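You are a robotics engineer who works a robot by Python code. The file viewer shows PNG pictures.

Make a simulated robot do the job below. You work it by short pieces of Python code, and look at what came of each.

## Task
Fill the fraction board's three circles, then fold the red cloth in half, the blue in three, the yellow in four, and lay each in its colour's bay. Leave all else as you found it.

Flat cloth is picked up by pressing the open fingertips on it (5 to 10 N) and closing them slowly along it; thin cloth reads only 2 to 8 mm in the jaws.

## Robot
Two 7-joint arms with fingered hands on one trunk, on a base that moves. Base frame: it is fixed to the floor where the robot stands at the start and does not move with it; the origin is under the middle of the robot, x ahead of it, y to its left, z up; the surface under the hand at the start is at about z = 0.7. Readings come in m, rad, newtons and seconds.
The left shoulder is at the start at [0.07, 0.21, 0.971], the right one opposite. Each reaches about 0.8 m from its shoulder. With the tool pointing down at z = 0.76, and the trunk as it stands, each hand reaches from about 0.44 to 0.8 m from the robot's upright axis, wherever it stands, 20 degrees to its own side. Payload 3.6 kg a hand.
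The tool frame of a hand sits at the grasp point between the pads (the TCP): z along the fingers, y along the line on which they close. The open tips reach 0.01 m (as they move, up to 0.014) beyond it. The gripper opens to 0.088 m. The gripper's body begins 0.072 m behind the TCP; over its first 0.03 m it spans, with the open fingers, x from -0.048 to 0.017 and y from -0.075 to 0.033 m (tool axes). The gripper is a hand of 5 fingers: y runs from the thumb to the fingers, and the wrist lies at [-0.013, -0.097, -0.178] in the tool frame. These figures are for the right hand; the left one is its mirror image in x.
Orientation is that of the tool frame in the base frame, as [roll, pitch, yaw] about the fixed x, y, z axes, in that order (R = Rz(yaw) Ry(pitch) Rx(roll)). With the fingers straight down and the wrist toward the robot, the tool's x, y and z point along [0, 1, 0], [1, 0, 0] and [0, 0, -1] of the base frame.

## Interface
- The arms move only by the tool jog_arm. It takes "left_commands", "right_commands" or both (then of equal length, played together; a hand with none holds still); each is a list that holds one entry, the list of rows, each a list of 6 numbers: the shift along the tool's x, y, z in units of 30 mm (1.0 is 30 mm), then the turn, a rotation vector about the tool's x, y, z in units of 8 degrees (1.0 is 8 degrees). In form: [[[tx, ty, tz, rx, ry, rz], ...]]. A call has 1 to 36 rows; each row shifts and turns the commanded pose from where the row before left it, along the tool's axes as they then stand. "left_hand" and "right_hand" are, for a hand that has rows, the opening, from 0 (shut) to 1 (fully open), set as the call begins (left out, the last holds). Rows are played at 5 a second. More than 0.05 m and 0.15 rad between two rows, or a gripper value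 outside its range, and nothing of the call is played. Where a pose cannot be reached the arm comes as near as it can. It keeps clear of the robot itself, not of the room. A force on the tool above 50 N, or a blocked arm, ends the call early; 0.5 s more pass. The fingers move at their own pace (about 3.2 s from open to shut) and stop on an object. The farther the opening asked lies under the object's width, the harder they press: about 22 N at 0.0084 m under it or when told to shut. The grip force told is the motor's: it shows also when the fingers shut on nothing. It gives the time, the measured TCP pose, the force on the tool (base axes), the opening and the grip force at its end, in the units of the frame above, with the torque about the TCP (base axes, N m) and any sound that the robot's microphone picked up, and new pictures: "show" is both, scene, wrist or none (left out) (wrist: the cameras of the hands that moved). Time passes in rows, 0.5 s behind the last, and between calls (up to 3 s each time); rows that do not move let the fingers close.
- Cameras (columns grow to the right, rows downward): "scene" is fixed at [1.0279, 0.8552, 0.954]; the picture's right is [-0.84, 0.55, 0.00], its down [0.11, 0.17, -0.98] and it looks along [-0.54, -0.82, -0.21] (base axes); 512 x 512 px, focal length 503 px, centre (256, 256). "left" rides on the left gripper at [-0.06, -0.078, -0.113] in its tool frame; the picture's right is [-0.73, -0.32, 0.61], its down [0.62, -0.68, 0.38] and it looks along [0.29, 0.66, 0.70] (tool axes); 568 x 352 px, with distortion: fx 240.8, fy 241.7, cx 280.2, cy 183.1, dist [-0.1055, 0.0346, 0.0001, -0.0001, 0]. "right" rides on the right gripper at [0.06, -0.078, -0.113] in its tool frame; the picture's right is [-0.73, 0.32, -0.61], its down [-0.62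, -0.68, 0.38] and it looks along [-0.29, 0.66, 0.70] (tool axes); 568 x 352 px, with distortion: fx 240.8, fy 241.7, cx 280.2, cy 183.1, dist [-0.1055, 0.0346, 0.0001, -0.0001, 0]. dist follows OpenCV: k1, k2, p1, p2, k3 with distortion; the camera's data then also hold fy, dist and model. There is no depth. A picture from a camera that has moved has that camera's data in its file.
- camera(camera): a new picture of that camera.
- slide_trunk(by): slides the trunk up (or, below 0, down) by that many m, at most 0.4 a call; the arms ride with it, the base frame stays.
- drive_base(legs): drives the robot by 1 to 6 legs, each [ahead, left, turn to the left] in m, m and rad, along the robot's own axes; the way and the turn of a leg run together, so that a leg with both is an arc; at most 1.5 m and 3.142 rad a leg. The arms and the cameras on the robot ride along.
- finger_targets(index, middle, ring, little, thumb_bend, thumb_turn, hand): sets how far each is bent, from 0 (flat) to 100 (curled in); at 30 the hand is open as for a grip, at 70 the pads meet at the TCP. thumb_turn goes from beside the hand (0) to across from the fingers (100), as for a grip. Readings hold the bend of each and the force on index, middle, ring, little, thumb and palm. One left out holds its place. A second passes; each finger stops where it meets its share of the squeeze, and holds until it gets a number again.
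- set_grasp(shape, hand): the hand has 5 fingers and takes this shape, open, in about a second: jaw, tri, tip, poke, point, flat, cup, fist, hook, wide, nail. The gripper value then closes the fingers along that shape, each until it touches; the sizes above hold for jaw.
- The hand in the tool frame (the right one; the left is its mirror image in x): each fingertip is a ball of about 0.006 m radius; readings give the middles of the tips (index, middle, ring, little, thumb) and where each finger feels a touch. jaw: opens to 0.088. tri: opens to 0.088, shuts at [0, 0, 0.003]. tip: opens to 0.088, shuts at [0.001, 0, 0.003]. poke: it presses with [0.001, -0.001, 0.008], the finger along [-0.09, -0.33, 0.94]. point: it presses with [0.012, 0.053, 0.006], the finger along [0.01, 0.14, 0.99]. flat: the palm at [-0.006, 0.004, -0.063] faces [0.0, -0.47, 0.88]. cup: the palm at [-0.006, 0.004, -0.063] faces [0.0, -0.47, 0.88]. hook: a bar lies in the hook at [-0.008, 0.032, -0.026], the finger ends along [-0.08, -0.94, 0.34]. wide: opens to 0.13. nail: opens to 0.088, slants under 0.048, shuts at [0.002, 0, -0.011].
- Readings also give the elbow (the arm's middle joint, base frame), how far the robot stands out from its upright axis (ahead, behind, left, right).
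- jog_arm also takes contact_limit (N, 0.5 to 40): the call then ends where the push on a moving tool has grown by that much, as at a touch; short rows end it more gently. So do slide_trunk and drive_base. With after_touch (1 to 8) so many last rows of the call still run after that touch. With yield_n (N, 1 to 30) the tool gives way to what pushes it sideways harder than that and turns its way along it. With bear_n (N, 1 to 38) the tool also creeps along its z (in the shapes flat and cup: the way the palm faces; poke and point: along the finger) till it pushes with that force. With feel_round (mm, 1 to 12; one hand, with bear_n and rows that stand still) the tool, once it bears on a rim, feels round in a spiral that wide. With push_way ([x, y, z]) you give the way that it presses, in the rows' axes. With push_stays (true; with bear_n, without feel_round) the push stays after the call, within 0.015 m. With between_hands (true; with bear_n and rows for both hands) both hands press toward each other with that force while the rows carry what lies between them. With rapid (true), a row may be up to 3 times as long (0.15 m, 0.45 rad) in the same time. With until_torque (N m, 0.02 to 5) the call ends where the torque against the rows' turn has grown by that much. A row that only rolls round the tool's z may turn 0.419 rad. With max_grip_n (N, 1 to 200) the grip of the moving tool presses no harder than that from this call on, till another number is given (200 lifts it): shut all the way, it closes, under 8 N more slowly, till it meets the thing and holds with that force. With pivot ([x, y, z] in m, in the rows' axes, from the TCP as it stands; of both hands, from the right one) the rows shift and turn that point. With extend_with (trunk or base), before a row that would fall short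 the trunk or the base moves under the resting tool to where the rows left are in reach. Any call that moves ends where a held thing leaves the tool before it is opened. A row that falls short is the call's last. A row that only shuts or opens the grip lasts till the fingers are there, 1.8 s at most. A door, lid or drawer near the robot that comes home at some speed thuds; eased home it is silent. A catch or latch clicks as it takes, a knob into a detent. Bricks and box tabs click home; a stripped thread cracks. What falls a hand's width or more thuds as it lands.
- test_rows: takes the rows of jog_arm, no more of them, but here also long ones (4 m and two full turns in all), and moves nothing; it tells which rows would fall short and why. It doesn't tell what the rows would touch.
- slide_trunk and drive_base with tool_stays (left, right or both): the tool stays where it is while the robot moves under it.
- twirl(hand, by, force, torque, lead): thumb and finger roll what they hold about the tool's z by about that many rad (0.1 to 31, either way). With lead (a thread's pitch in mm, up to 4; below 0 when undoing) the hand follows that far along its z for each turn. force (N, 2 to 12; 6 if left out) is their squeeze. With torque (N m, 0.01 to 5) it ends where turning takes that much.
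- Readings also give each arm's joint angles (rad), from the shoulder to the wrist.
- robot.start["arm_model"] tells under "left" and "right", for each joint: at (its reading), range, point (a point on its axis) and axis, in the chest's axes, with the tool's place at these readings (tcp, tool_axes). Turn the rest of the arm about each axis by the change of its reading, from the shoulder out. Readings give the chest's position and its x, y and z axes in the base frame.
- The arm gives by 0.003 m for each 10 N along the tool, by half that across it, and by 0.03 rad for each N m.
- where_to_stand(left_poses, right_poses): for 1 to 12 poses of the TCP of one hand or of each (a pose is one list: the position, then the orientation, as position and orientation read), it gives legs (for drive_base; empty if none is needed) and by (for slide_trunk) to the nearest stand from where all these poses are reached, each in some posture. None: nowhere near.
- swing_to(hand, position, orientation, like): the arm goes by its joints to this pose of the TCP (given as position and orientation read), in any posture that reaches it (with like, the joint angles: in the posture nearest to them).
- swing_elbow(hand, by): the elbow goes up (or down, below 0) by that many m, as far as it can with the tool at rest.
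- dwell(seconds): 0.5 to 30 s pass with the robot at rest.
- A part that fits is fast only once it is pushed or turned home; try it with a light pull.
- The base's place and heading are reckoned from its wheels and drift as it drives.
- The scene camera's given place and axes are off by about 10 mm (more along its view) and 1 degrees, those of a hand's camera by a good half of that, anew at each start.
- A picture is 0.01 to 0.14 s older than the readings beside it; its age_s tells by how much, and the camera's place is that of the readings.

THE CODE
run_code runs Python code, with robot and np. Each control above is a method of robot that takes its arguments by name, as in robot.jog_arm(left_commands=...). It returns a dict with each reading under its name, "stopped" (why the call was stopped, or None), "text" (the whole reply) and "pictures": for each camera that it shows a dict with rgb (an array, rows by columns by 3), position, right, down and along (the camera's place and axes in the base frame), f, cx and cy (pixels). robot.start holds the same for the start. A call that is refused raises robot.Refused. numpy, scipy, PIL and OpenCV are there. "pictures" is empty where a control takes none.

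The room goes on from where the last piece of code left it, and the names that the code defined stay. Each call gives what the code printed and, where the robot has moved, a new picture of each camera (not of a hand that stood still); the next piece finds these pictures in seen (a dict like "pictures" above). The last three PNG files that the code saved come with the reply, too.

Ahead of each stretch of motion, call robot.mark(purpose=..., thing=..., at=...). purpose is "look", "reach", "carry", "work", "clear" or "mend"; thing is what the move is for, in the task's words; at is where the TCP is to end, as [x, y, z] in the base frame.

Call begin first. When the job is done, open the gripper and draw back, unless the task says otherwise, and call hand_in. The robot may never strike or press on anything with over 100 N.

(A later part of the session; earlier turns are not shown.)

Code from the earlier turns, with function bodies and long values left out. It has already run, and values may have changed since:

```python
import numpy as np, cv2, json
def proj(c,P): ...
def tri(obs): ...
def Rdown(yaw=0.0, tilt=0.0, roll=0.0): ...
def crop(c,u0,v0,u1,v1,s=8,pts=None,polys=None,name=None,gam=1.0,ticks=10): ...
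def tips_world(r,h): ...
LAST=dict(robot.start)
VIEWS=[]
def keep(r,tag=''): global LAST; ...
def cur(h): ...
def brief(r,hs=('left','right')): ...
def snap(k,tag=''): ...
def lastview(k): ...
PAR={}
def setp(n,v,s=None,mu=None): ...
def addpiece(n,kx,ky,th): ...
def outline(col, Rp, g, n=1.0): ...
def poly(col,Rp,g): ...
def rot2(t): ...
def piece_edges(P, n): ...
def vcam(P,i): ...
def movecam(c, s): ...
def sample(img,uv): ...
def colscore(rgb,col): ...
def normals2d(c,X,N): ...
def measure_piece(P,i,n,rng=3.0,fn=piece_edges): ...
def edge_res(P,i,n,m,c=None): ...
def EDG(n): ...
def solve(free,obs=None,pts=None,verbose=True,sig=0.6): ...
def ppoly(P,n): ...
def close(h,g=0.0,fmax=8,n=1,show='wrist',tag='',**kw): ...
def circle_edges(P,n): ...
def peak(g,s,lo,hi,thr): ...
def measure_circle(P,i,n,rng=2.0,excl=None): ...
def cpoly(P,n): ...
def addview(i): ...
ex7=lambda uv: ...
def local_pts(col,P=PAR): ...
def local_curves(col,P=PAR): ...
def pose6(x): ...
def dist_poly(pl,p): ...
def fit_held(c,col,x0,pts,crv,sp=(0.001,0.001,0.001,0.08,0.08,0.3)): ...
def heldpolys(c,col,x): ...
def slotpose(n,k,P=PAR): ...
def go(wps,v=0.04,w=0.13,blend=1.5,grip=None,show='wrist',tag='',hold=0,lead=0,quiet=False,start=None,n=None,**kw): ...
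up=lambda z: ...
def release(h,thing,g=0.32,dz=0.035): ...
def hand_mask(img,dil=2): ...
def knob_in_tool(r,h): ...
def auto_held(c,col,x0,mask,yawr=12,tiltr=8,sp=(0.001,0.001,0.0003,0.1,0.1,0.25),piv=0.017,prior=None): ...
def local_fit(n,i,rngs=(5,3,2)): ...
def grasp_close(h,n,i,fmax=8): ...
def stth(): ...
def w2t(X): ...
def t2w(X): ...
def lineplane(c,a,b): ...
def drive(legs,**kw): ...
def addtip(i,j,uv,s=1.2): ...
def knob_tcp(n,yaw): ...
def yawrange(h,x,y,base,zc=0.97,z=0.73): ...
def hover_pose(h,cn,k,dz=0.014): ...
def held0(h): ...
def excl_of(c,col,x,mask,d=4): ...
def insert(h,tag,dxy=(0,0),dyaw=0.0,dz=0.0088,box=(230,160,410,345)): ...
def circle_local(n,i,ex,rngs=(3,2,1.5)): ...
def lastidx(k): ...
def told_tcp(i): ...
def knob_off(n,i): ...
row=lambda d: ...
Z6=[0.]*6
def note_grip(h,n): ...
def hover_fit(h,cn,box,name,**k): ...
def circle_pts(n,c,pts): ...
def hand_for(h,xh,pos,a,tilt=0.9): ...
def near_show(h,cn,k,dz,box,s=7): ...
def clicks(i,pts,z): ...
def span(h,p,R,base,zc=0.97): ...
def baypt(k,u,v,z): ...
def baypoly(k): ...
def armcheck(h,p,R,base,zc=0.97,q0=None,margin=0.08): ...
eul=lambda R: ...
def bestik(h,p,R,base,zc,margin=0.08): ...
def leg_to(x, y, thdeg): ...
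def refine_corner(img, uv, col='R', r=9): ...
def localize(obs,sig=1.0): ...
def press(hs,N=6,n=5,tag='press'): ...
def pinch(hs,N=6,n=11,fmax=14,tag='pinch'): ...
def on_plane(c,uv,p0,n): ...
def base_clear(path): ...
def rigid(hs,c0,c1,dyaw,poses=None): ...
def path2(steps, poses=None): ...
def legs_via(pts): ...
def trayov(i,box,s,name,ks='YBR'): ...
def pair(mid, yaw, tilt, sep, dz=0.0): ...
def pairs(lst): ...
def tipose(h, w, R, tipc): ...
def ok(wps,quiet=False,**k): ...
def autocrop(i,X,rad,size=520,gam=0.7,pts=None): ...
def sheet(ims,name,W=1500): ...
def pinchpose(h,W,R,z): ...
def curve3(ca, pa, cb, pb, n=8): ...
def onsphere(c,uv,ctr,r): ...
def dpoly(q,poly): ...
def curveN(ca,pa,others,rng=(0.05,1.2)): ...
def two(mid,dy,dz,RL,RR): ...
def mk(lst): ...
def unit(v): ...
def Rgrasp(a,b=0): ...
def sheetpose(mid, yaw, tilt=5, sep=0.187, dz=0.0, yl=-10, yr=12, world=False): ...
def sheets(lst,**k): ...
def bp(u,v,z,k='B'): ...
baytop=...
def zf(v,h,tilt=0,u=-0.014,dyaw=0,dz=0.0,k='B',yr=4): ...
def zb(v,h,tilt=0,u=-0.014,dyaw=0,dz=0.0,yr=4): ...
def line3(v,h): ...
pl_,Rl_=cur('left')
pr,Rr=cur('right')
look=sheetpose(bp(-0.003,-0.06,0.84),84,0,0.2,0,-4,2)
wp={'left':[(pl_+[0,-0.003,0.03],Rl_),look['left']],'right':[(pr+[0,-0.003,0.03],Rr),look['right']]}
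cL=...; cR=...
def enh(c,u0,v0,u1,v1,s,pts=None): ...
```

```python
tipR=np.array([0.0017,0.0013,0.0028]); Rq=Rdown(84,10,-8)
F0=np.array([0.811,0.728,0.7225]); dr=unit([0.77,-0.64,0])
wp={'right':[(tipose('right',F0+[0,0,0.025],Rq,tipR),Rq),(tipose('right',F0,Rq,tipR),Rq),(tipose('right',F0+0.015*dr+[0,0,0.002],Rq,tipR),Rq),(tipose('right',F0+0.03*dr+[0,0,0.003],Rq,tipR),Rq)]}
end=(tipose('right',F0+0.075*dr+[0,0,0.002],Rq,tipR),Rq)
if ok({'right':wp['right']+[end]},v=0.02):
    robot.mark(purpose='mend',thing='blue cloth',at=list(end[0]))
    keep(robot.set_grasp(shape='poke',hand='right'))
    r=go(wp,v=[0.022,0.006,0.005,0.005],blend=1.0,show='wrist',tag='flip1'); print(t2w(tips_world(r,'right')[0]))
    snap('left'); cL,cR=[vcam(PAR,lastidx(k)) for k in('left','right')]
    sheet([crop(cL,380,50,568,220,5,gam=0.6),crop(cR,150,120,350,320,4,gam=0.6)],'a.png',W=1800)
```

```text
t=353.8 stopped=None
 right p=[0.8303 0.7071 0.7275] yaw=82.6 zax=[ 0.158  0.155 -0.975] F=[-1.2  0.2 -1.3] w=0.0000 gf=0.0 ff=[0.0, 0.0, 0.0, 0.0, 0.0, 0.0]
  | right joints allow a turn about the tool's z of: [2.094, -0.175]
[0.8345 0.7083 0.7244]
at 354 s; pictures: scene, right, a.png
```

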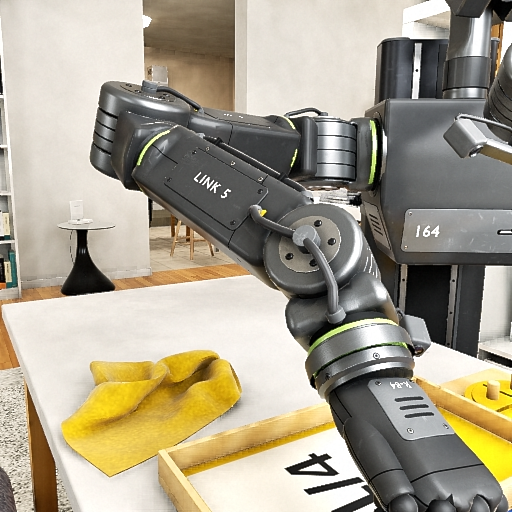

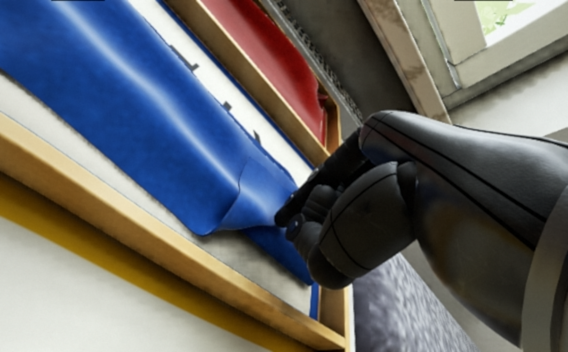

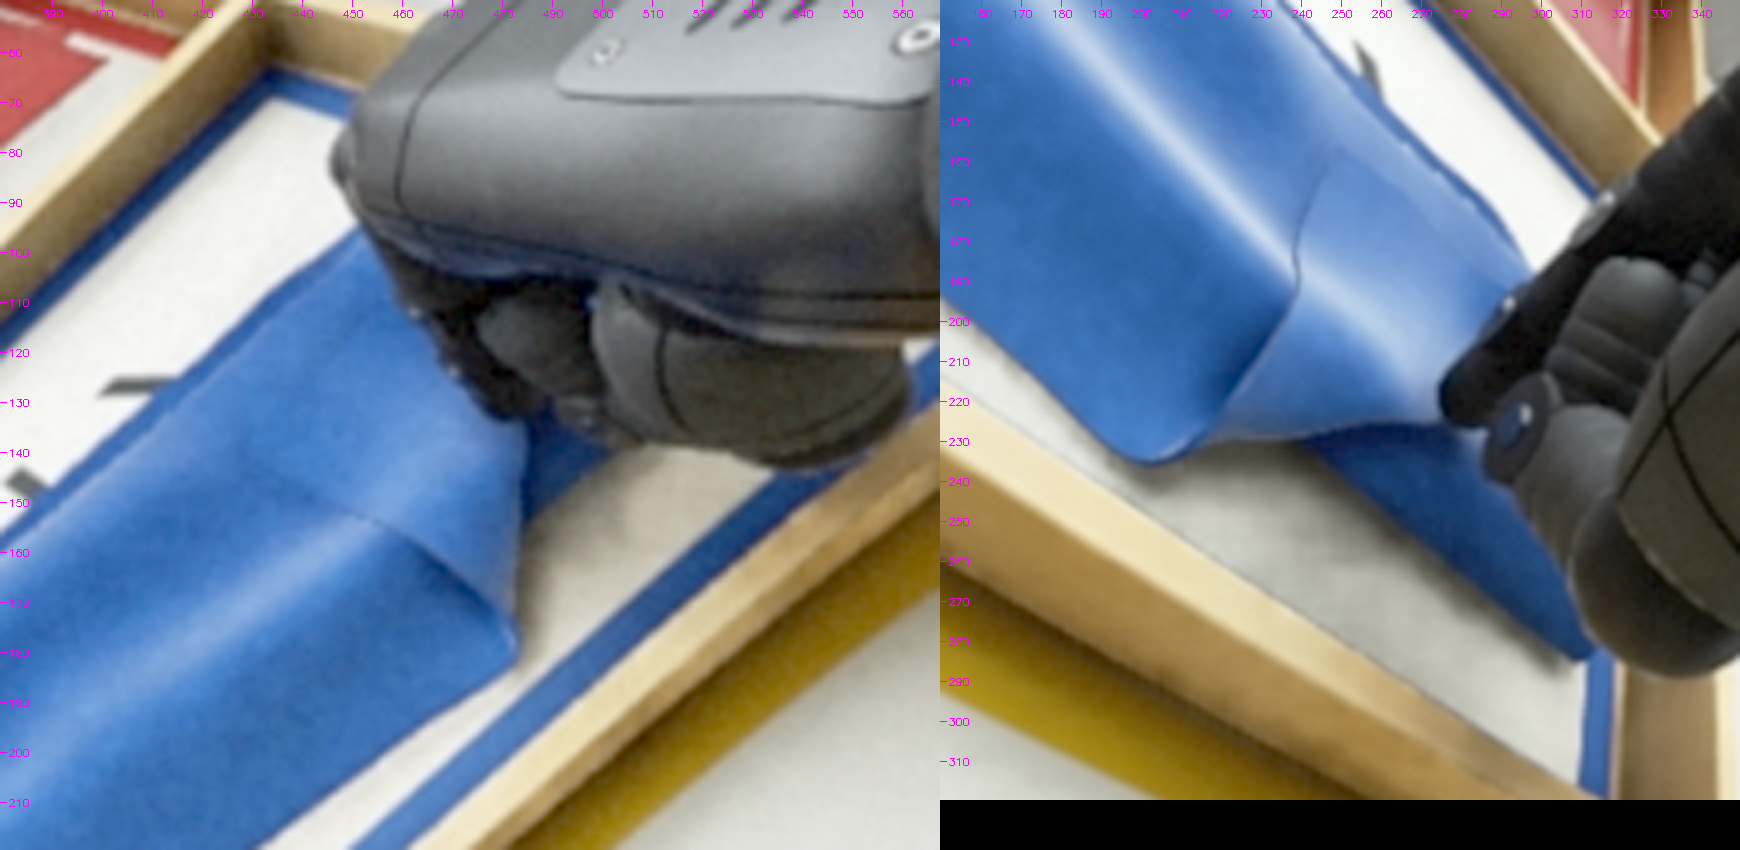

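```python
iL1=[i for i,v in enumerate(VIEWS) if v['cam']=='left' and v['tag']=='blue look'][-1]; iR1=[i for i,v in enumerate(VIEWS) if v['cam']=='right' and v['tag']=='blue look'][-1]; iR2=lastidx('right')
cL,cR1,cR2=vcam(PAR,iL1),vcam(PAR,iR1),vcam(PAR,iR2)
print('label near-right',*tri([(cL,(391,268.5)),(cR1,(29.5,151))]))
print('label near-left',*tri([(cL,(315,183)),(cR1,(141.5,77.5))]))
print('label far-left',*tri([(cL,(433.5,70)),(cR1,(274,183))]))
for n,a,b,c in (('corner',(427,143),(197,176),(250,156.5)),('mid',(457,155),(183,198),(238.5,193)),('e2',(470,165),(174,209),(229,211)),('fold end',(482,181),(158,223),(205,235)),('loop1 end',(541,106),(236,258),(311,284))):
    print(n,tri([(cR1,b),(cR2,c)]),tri([(cL,a),(cR2,c)]))
tipL=proj(cL,t2w(tips_world(LAST,'right')[0])); print(tipL)
sheet([enh(cR2,185,140,320,290,6),crop(vcam(PAR,lastidx('left')),450,100,520,160,10,pts=[tipL],gam=0.6)],'a.png',W=1800)
```

```text
label near-right [0.6823 0.6797 0.7115] [array([0.1, 0.3]), array([ 0.4, -0.2])]
label near-left [0.686  0.8147 0.7132] [array([0., 0.]), array([ 0., -0.])]
label far-left [0.891  0.811  0.7102] [array([-0.2, -0.3]), array([-0.2,  0.2])]
corner (array([0.8026, 0.7441, 0.7193]), [array([0.4, 1.3]), array([-0.5, -2.2])]) (array([0.8021, 0.7436, 0.7183]), [array([ 1.2, -1.3]), array([-2.3, -1.3])])
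mid (array([0.8039, 0.7134, 0.7186]), [array([0.4, 2.4]), array([-0.5, -4.1])]) (array([0.8056, 0.7128, 0.7169]), [array([ 0.3, -0.3]), array([-0.6, -0.4])])
e2 (array([0.8024, 0.6987, 0.7187]), [array([0.2, 2.3]), array([-0.3, -4.1])]) (array([0.803 , 0.6972, 0.7179]), [array([ 0.6, -0.6]), array([-1.2, -0.6])])
fold end (array([0.7972, 0.6811, 0.715 ]), [array([-0.1,  1.7]), array([ 0. , -3.3])]) (array([0.7986, 0.6817, 0.7114]), [array([ 0.7, -0.7]), array([-1.6, -0.7])])
loop1 end (array([0.8809, 0.6916, 0.7147]), [array([-0.1,  0.5]), array([ 0. , -0.8])]) (array([0.8857, 0.694 , 0.7109]), [array([ 0.3, -0.1]), array([-0.1, -0.2])])
[484.058  130.9032]
at 354 s; pictures: a.png
```

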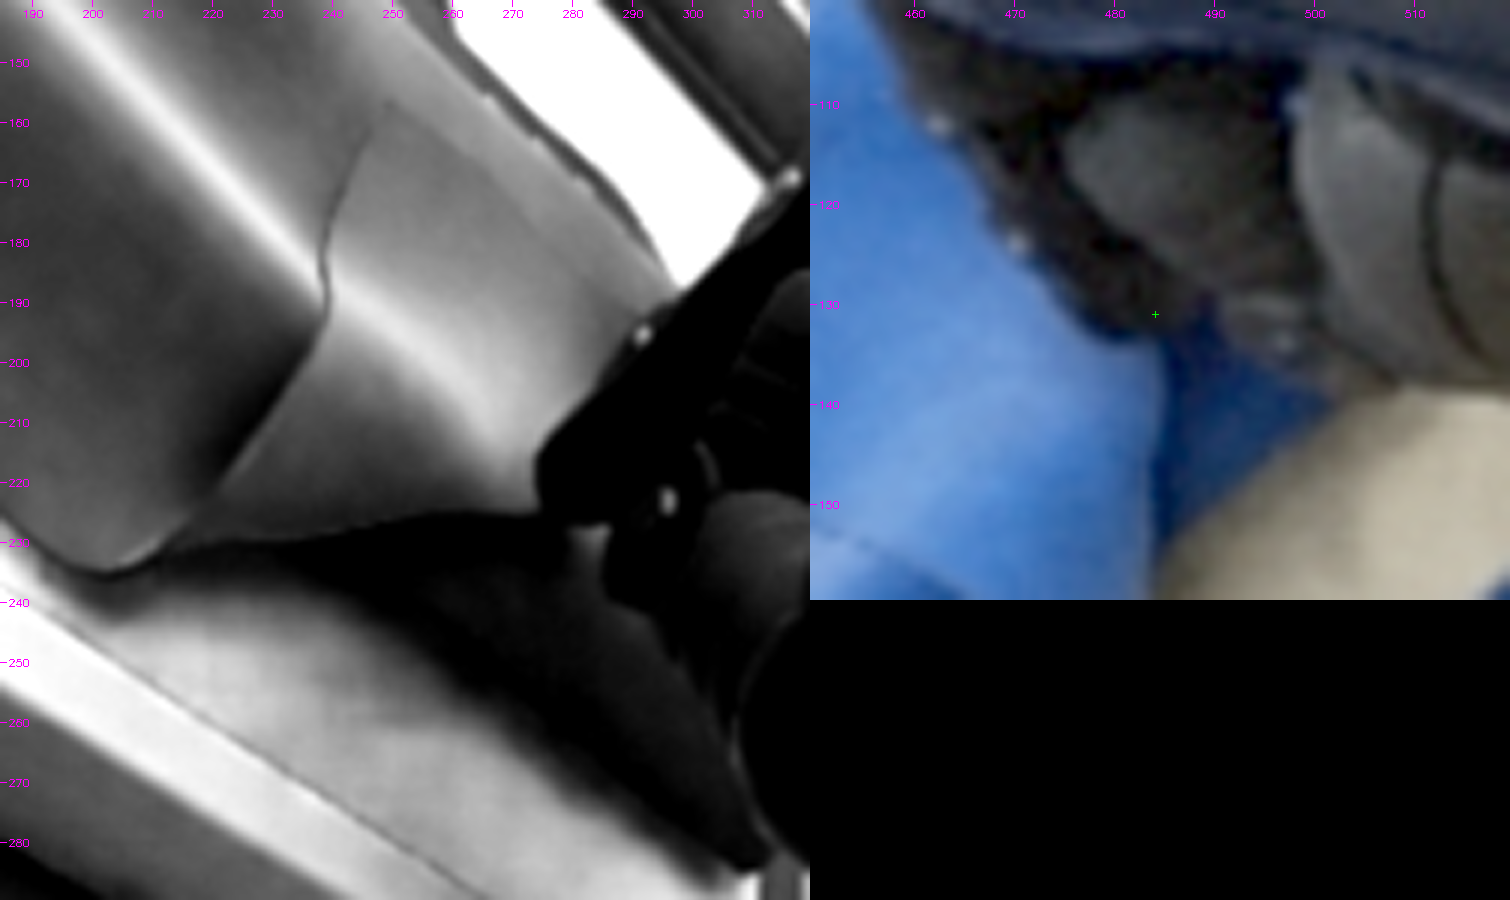

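```python
pts=[[0.828,0.713,0.732],[0.811,0.721,0.730],[0.810,0.721,0.7195],[0.838,0.715,0.7195]]
wp={'right':[(tipose('right',w,Rq,tipR),Rq) for w in pts]}
if ok(wp,v=0.01):
    r=go(wp,v=[0.01,0.01,0.005,0.004],blend=1.0,show='wrist',tag='flip2'); print(t2w(tips_world(r,'right')[0]))
    snap('left'); cL,cR=[vcam(PAR,lastidx(k)) for k in('left','right')]
    sheet([crop(cL,380,50,568,220,5,gam=0.6),crop(cR,150,120,350,320,4,gam=0.6)],'a.png',W=1800)
```

```text
t=357.0 stopped=None
 right p=[0.8334 0.7131 0.7227] yaw=82.5 zax=[ 0.161  0.161 -0.974] F=[-1.4  0.  -1.3] w=0.0000 gf=0.0 ff=[0.0, 0.0, 0.0, 0.1, 0.0, 0.0]
  | right joints allow a turn about the tool's z of: [2.094, -0.175]
[0.8376 0.7144 0.7196]
at 357 s; pictures: scene, right, a.png
```

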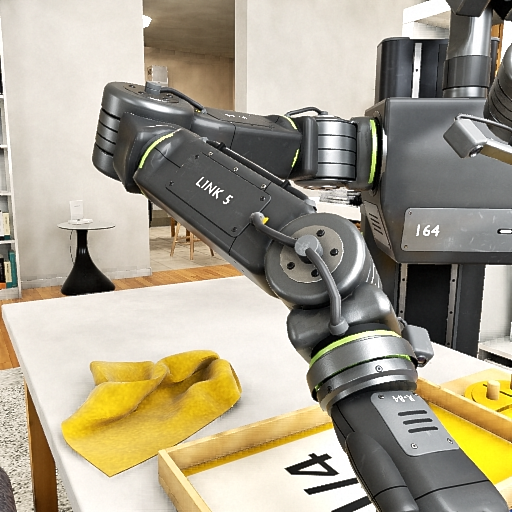

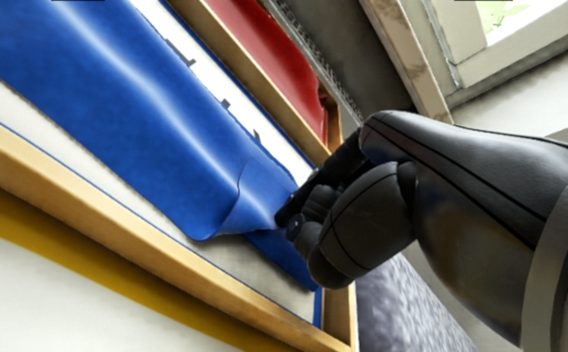

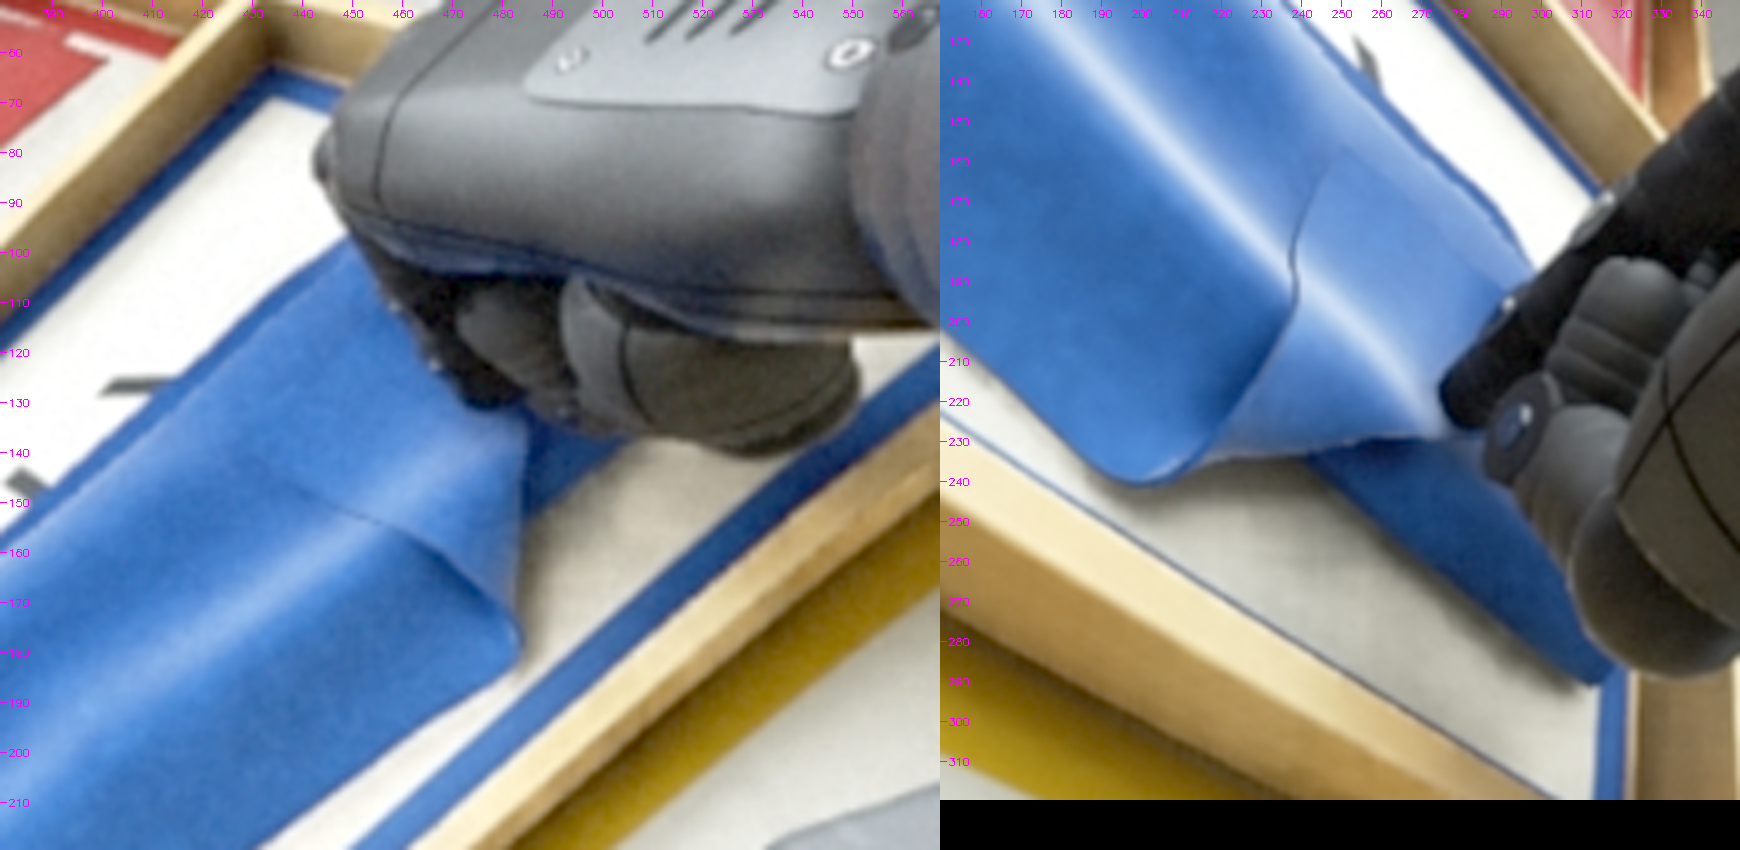

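```python
pts=[[0.834,0.718,0.731],[0.808,0.738,0.729],[0.808,0.738,0.722]]
r=go({'right':[(tipose('right',w,Rq,tipR),Rq) for w in pts]},v=[0.01,0.012,0.005],blend=1.0,show=None,quiet=True)
r=go({'right':[(tipose('right',[0.808,0.738,0.711],Rq,tipR),Rq)]},v=0.0012,blend=1.0,contact_limit=3,show=None); print(t2w(tips_world(r,'right')[0]))
p,R=cur('right'); pw=list(R.T@[0,0,-1.])
r=go({'right':[(p+[0.015,-0.003,0],R)]},v=0.003,blend=1.0,lead=2,bear_n=2,push_way=pw,show='wrist',tag='flip3'); print(t2w(tips_world(r,'right')[0]))
snap('left'); cL,cR=[vcam(PAR,lastidx(k)) for k in('left','right')]
sheet([crop(cL,290,50,568,310,3,gam=0.6),crop(cR,150,120,350,320,4,gam=0.6)],'a.png',W=1800)
```

```text
t=361.2 stopped=stopped in row 10 (right hand): the force on the tool changed by as much as was asked; the commanded pose now lies on the row's line, as far along as the tool got
 right p=[0.8026 0.7358 0.719 ] yaw=82.6 zax=[ 0.154  0.153 -0.976] F=[-0.5  0.8  0. ] w=0.0000 gf=0.1 ff=[0.0, 0.0, 0.0, 0.0, 0.1, 0.0]
  | right joints allow a turn about the tool's z of: [1.047, -0.175]
  | stopped in row 10 (right hand): the force on the tool changed by as much as was asked; the commanded pose now lies on the row's line, as far along as the tool got
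[0.8068 0.7359 0.7165]
t=363.4 stopped=None
 right p=[0.8168 0.7335 0.7192] yaw=82.6 zax=[ 0.155  0.155 -0.976] F=[-1.8  0.1  2.5] w=0.0000 gf=0.0 ff=[0.1, 0.0, 0.0, 0.0, 0.1, 0.0]
  | right joints allow a turn about the tool's z of: [1.396, -0.175]
[0.8217 0.7354 0.7154]
at 363 s; pictures: scene, right, a.png
```

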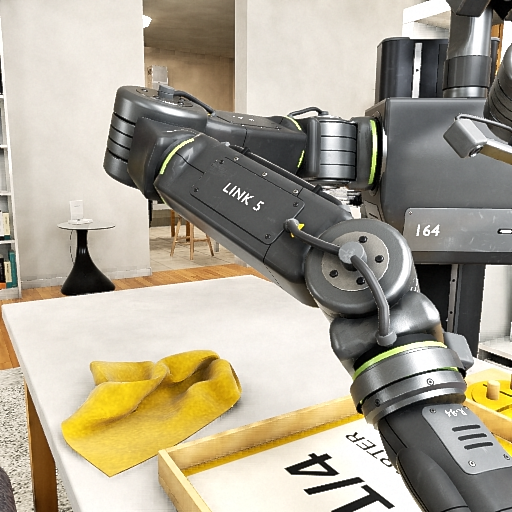

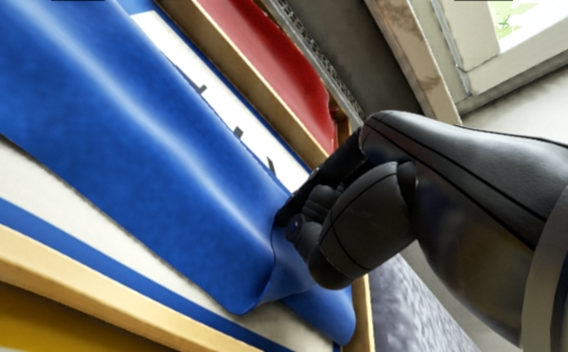

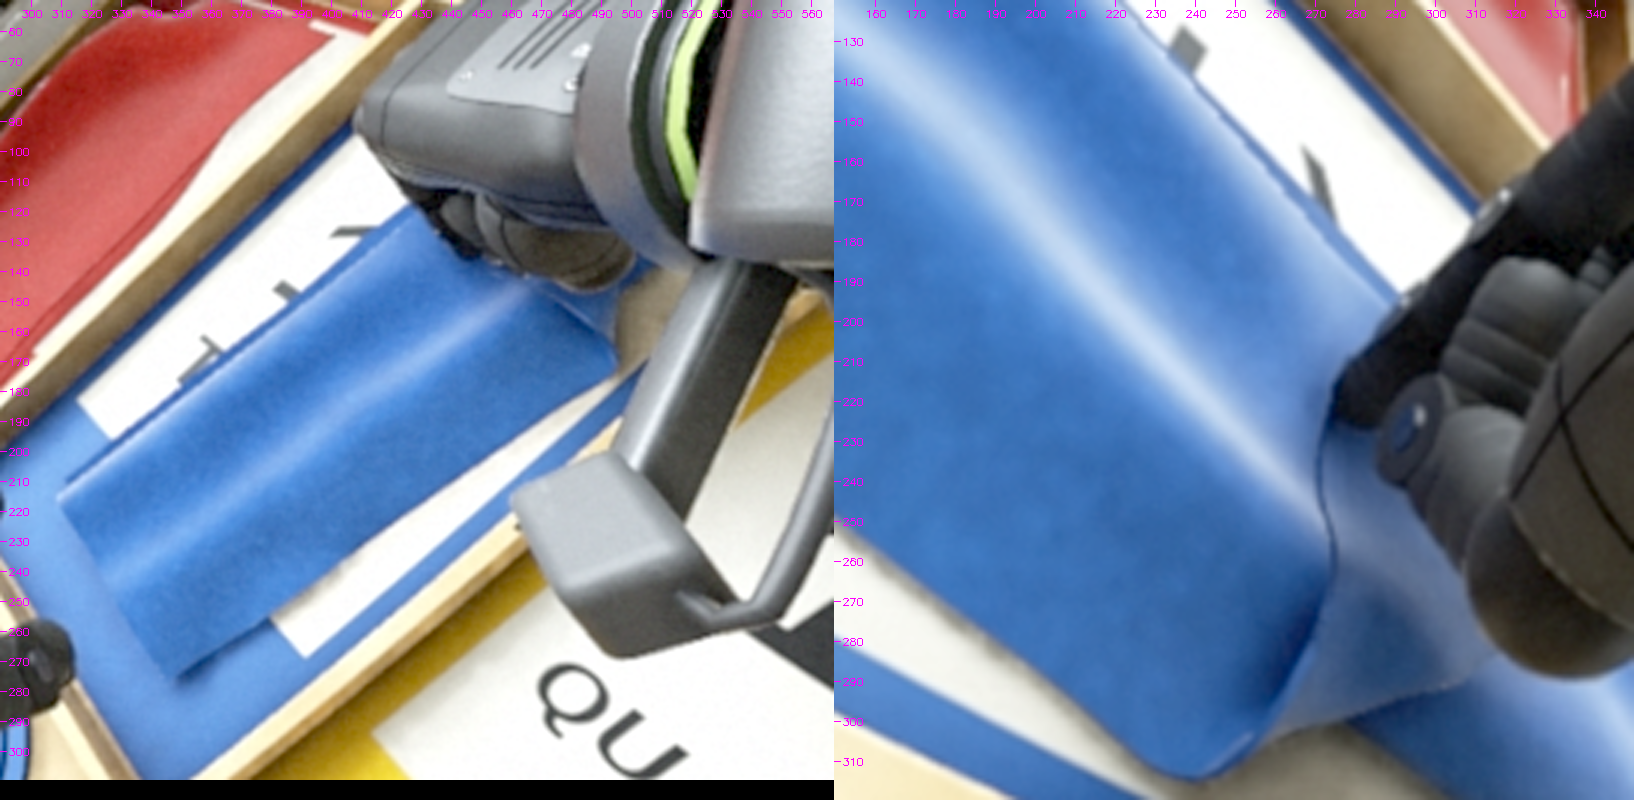

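```python
cs={k:snap(k,'ctx') for k in ('left','right','scene')}
ims=[]
for k in ('left','right','scene'):
    im=np.asarray(cs[k]['rgb']); ims.append(cv2.resize(im,None,fx=1.3,fy=1.3,interpolation=cv2.INTER_CUBIC))
sheet(ims,'a.png',1500)
baytop('b.png',z=0.713)
sheet([autocrop(lastidx(k),(0.83,0.72,0.712),0.085,size=740) for k in ('left','right')],'c.png',1500)
```

```text
at 363 s; pictures: a.png, b.png, c.png
```

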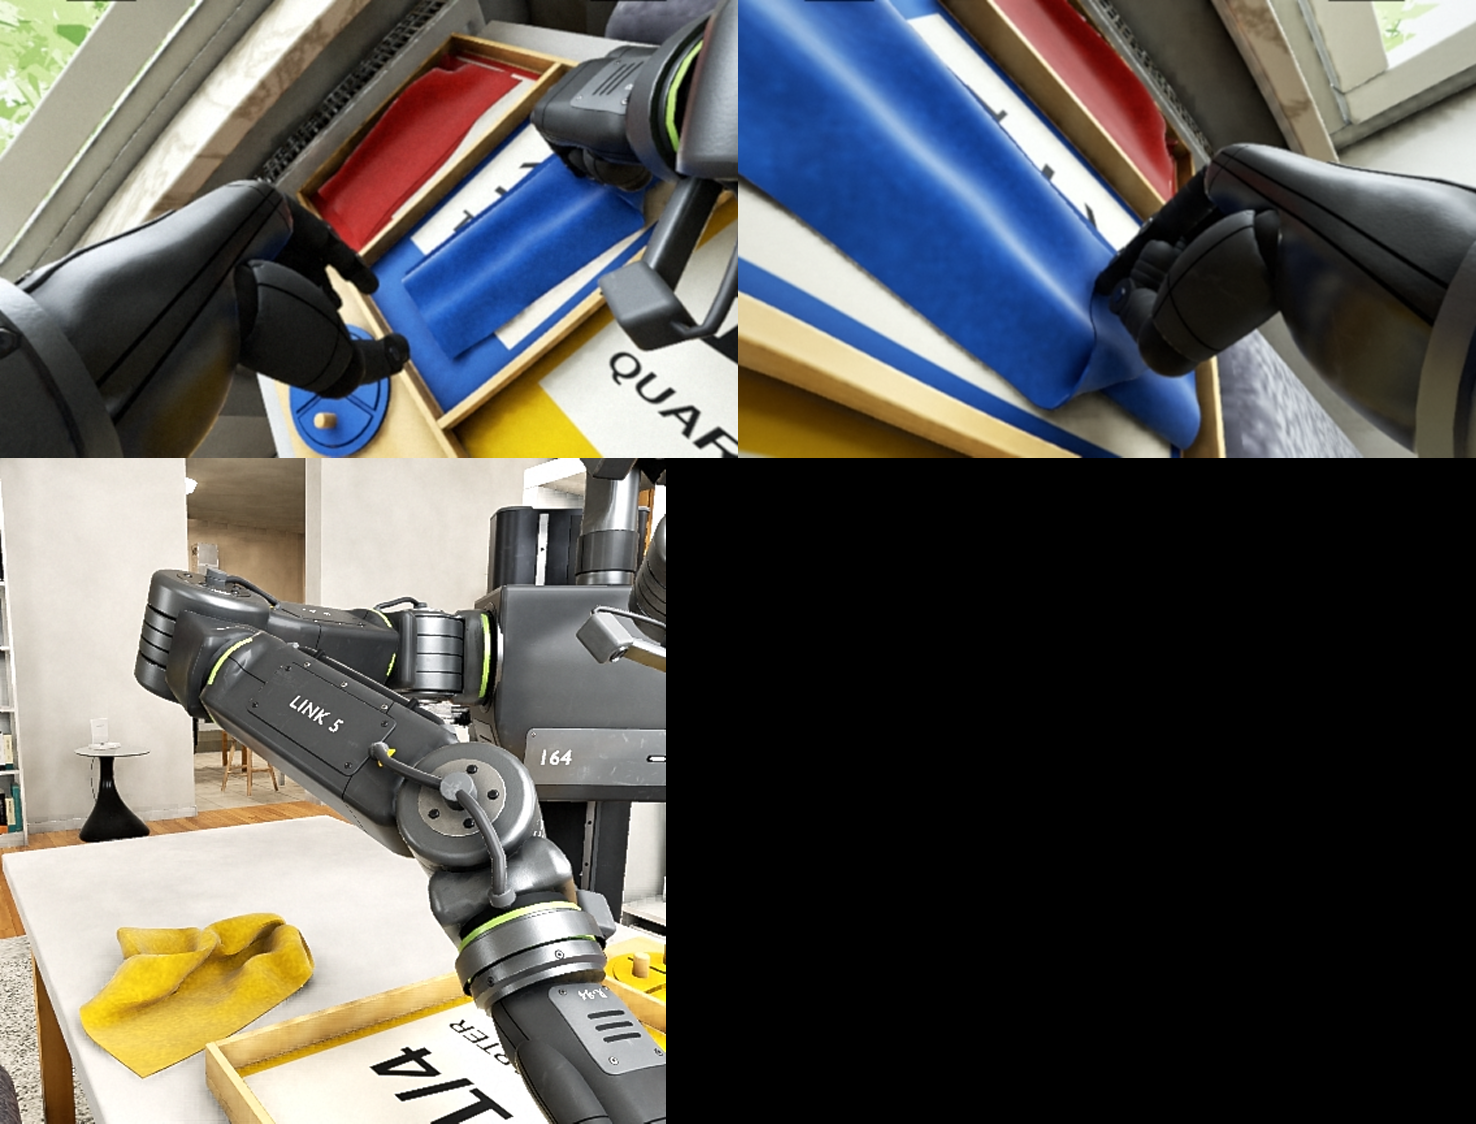

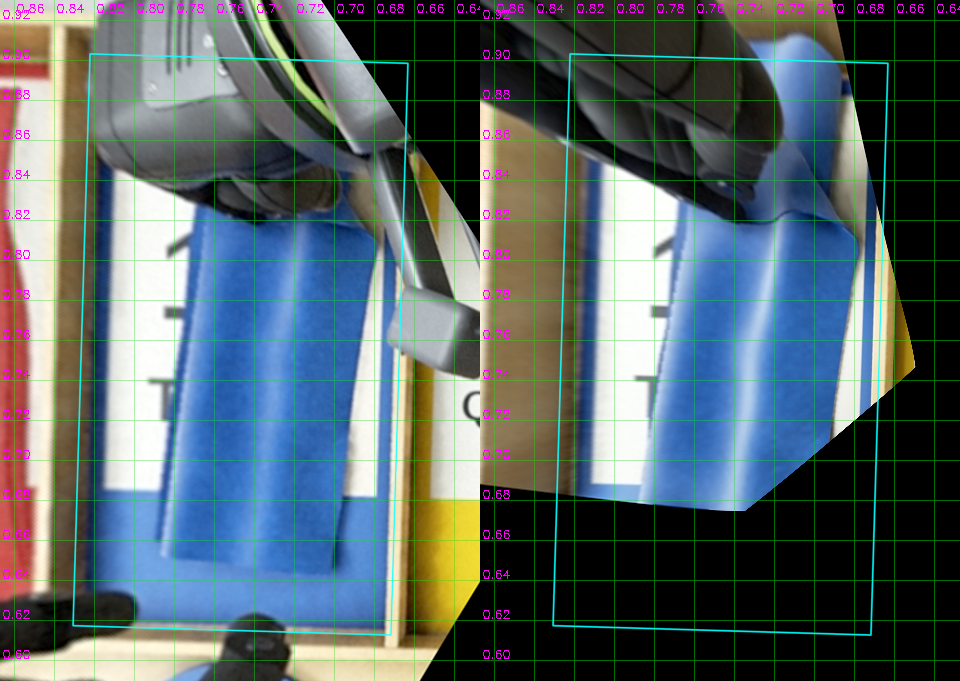

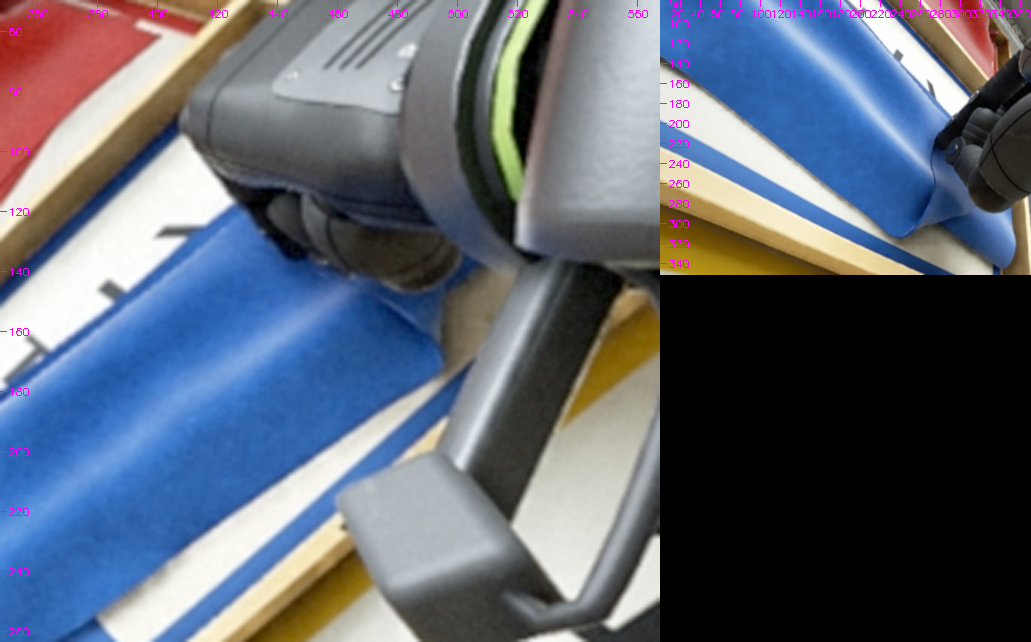

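```python
p,R=cur('right')
d=w2t(t2w(p)+[-0.016,0.012,0])-p
robot.mark(purpose='mend',thing='blue cloth',at=list(p+d))
wp={'right':[(p+d,None)]}
if ok(wp,v=0.004):
    r=go(wp,v=0.004,bear_n=2,push_way=list(R.T@np.array([0,0,-1.])),show='both',tag='recentre',hold=1)
snap('left','recentre')
baytop('b.png',z=0.713)
print(tips_world(LAST,'right'))
```

```text
t=365.7 stopped=None
 right p=[0.8016 0.7455 0.7182] yaw=82.6 zax=[ 0.154  0.153 -0.976] F=[0.3 0.6 1.5] w=0.0000 gf=0.0 ff=[0.1, 0.1, 0.0, 0.0, 0.1, 0.0]
  | right joints allow a turn about the tool's z of: [1.047, -0.175]
[[0.7978 0.7398 0.716 ]
 [0.8019 0.7357 0.7566]
 [0.8147 0.7299 0.765 ]
 [0.8233 0.7266 0.7718]
 [0.7908 0.7379 0.7501]]
at 366 s; pictures: scene, right, b.png
```

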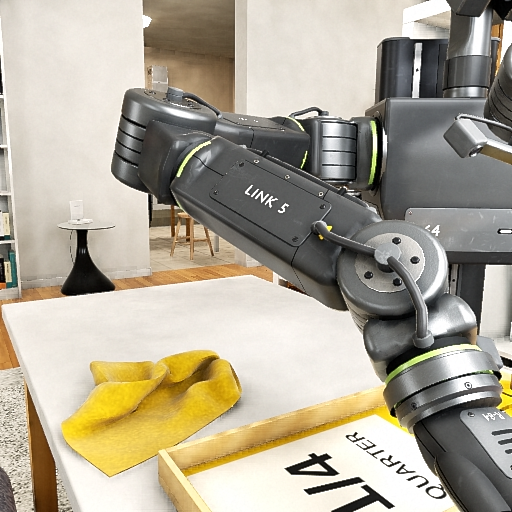

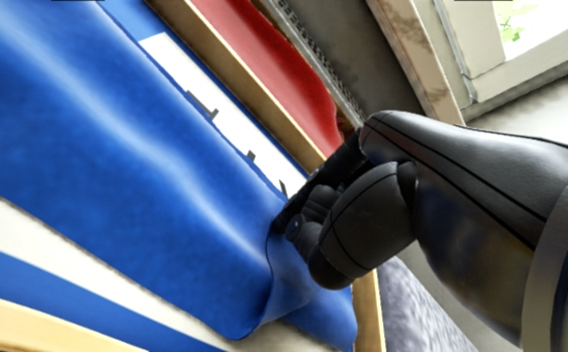

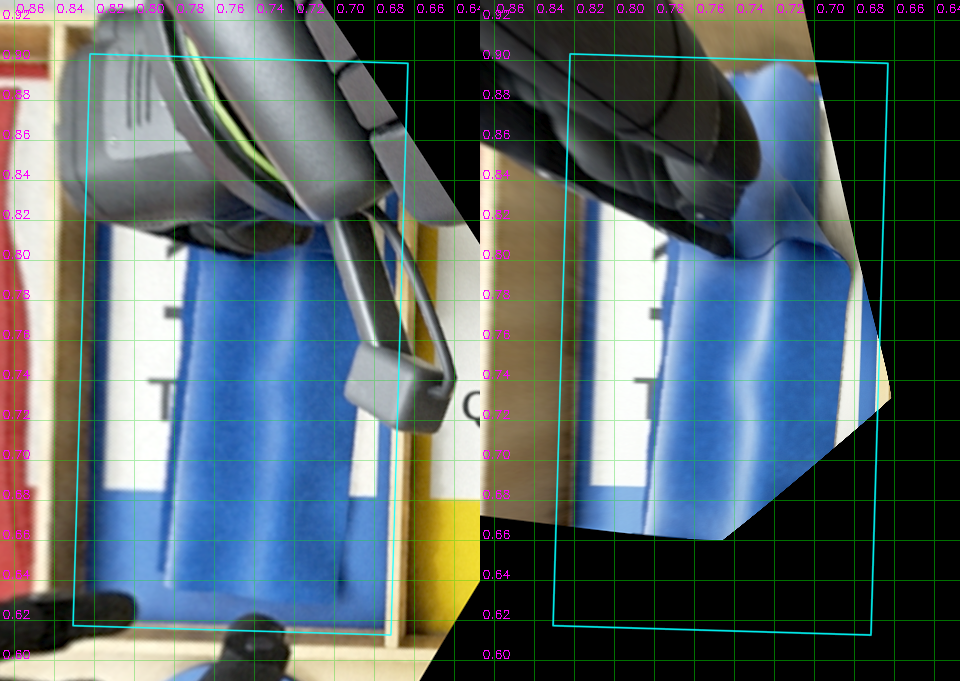

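```python
cR=vcam(PAR,lastidx('right')); cL=vcam(PAR,lastidx('left'))
sheet([crop(cR,200,190,380,352,5,gam=0.6),crop(cL,400,100,520,200,5,gam=0.6)],'a.png',1600)
pl,Rl=cur('left')
for yaw,tilt,roll in [(55,0,0),(55,5,-8),(60,5,8),(45,5,0),(70,5,10)]:
    Rh=Rdown(yaw,tilt,roll)
    ph=tipose('left',[0.665,0.75,0.716],Rh,[0,0,0.004])
    print(yaw,tilt,roll,np.round(Rh[:,2],2),'cam',np.round(t2w(ph+Rh@np.array([-0.06,-0.078,-0.113])),3),ok({'left':[(ph+up(0.05),Rh),(ph,Rh)]},v=0.03))
print('right cam',cR['position'])
```

```text
55 0 0 [ 0.  0. -1.] cam [0.67  0.652 0.833] True
55 5 -8 [ 0.16 -0.01 -0.99] cam [0.65  0.653 0.833] True
60 5 8 [-0.08  0.14 -0.99] cam [0.687 0.637 0.816] True
45 5 0 [ 0.06  0.06 -1.  ] cam [0.646 0.645 0.826] True
70 5 10 [-0.13  0.14 -0.98] cam [0.71  0.641 0.814] True
right cam [0.7273 0.6595 0.8005]
at 367 s; pictures: scene, a.png
```

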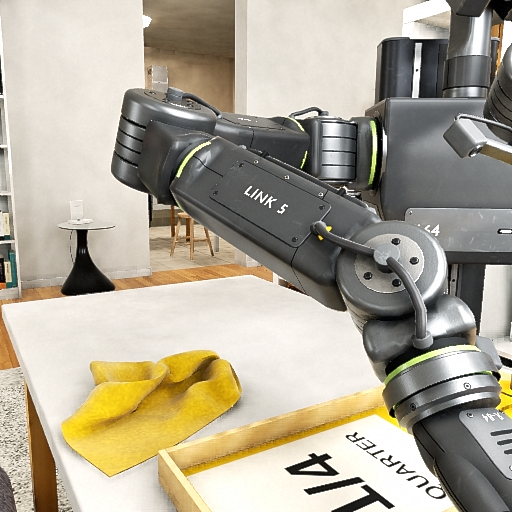

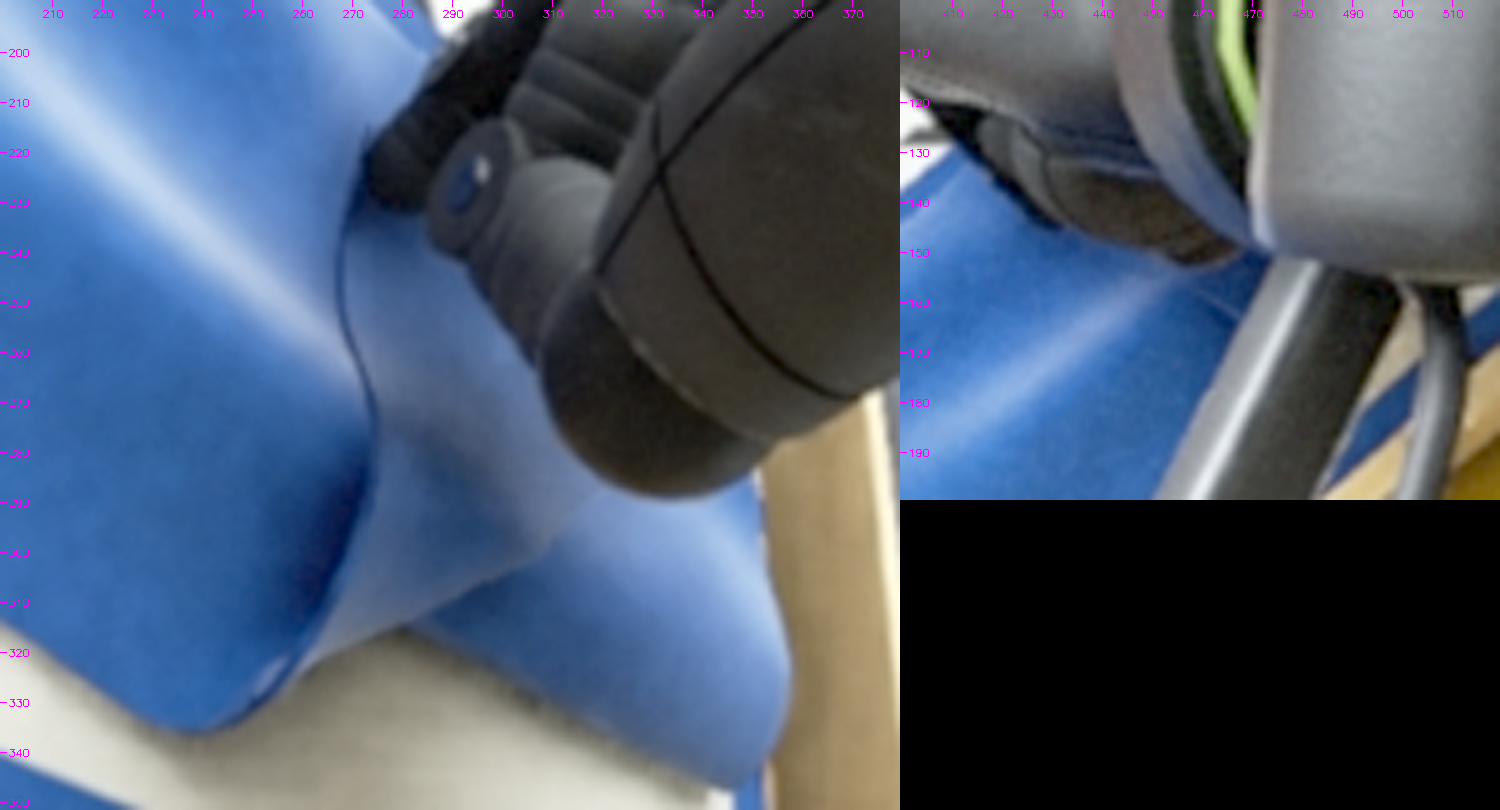

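```python
Rh=Rdown(45,3,0)
ph=tipose('left',[0.668,0.752,0.719],Rh,[0,0,0.004])
robot.mark(purpose='mend',thing='blue cloth',at=list(ph))
wp={'left':[(ph+up(0.04),Rh),(ph,Rh)]}
if ok(wp,v=[0.035,0.015]):
    r=go(wp,v=[0.035,0.015],show=None,tag='hold')
    r=keep(robot.jog_arm(left_commands=[[Z6]*5],bear_n=6,push_way=list(Rh.T@np.array([0,0,-1.])),push_stays=True,show='wrist'),'hold'); brief(r)
    print(tips_world(LAST,'left'))
snap('right','hold')
baytop('b.png',z=0.713)
```

```text
t=369.1 stopped=None
 left p=[0.662  0.7523 0.7231] yaw=45.1 zax=[ 0.034  0.037 -0.999] F=[0.1 0.6 0.6] w=0.0226 gf=0.1 ff=[0.0, 0.0, 0.1, 0.0, 0.0, 0.0]
  | left joints allow a turn about the tool's z of: [0.698, -1.396]
t=370.7 stopped=None
 left p=[0.6625 0.752  0.7211] yaw=45.1 zax=[ 0.033  0.036 -0.999] F=[-0.1  0.3  4.7] w=0.0237 gf=0.0 ff=[0.0, 0.0, 0.0, 0.0, 0.1, 0.0]
 right p=[0.8012 0.7449 0.7187] yaw=82.6 zax=[ 0.154  0.153 -0.976] F=[-0.8 -1.   2.6] w=0.0000 gf=0.1 ff=[0.1, 0.1, 0.0, 0.1, 0.0, 0.0]
  | left joints allow a turn about the tool's z of: [0.698, -1.396]
[[0.6754 0.765  0.7175]
 [0.6544 0.7533 0.7616]
 [0.6422 0.7615 0.7661]
 [0.6342 0.766  0.7728]
 [0.6504 0.7394 0.7182]]
at 371 s; pictures: scene, left, b.png
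```

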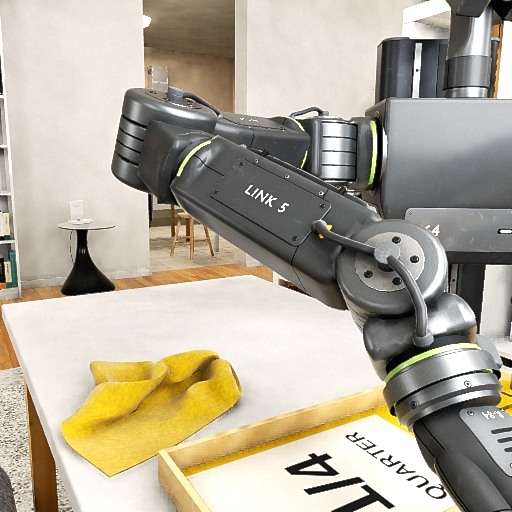

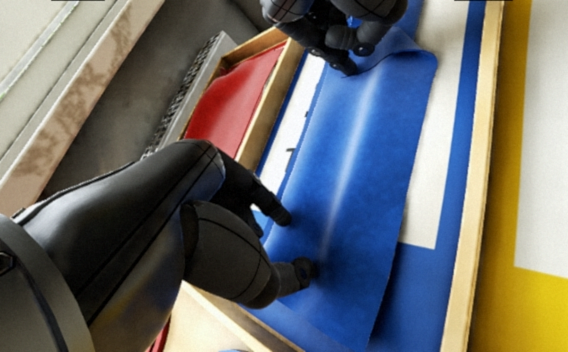

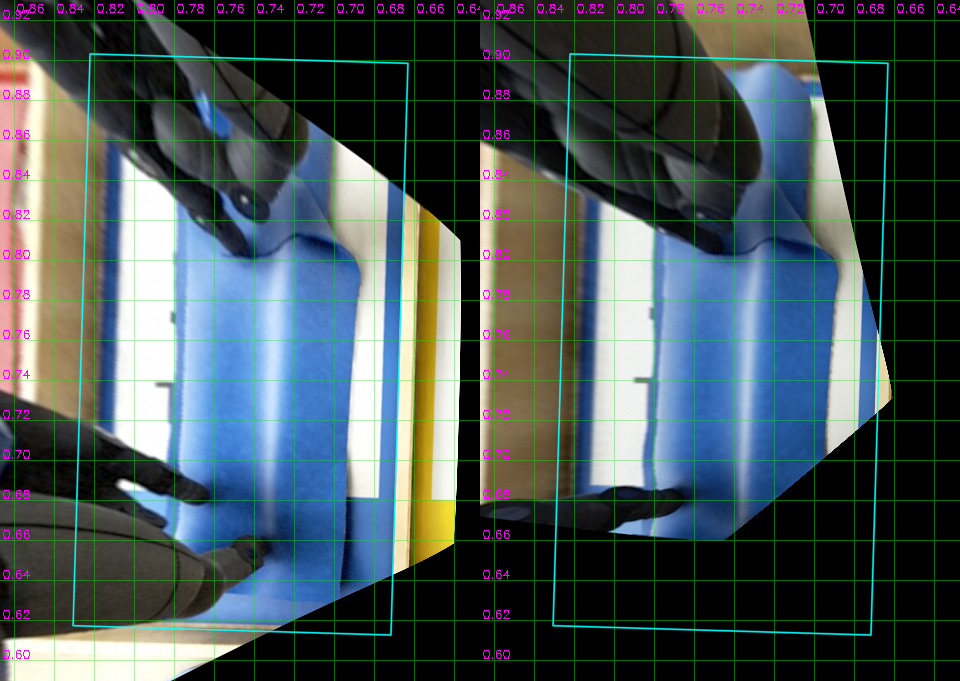

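```python
p,R=cur('right')
d=w2t(t2w(p)+[0.020,-0.009,0])-p
robot.mark(purpose='mend',thing='blue cloth',at=list(p+d))
wp={'right':[(p+d,None)]}
if ok(wp,v=0.004):
    r=go(wp,v=0.004,bear_n=1.5,push_way=list(R.T@np.array([0,0,-1.])),show='both',tag='roll',hold=1); brief(r)
snap('left','roll')
baytop('b.png',z=0.713)
cR=vcam(PAR,lastidx('right')); cL=vcam(PAR,lastidx('left'))
sheet([crop(cR,160,150,380,352,4,gam=0.6),crop(cL,320,0,460,120,5,gam=0.6)],'a.png',1600)
print(tips_world(LAST,'right')[0])
```

```text
t=373.0 stopped=None
 right p=[0.8217 0.7364 0.7187] yaw=82.6 zax=[ 0.154  0.153 -0.976] F=[-1.2  0.4  0.9] w=0.0000 gf=0.1 ff=[0.0, 0.0, 0.1, 0.0, 0.1, 0.1]
  | right joints allow a turn about the tool's z of: [2.269, -0.175]
t=373.0 stopped=None
 left p=[0.6622 0.7521 0.7213] yaw=45.1 zax=[ 0.034  0.034 -0.999] F=[1.  0.8 6. ] w=0.0229 gf=0.0 ff=[0.1, 0.0, 0.1, 0.0, 0.1, 0.0]
 right p=[0.8217 0.7364 0.7187] yaw=82.6 zax=[ 0.154  0.153 -0.976] F=[-1.2  0.4  0.9] w=0.0000 gf=0.1 ff=[0.0, 0.0, 0.1, 0.0, 0.1, 0.1]
  | right joints allow a turn about the tool's z of: [2.269, -0.175]
[0.8197 0.7356 0.7155]
at 373 s; pictures: scene, right, b.png, a.png
```

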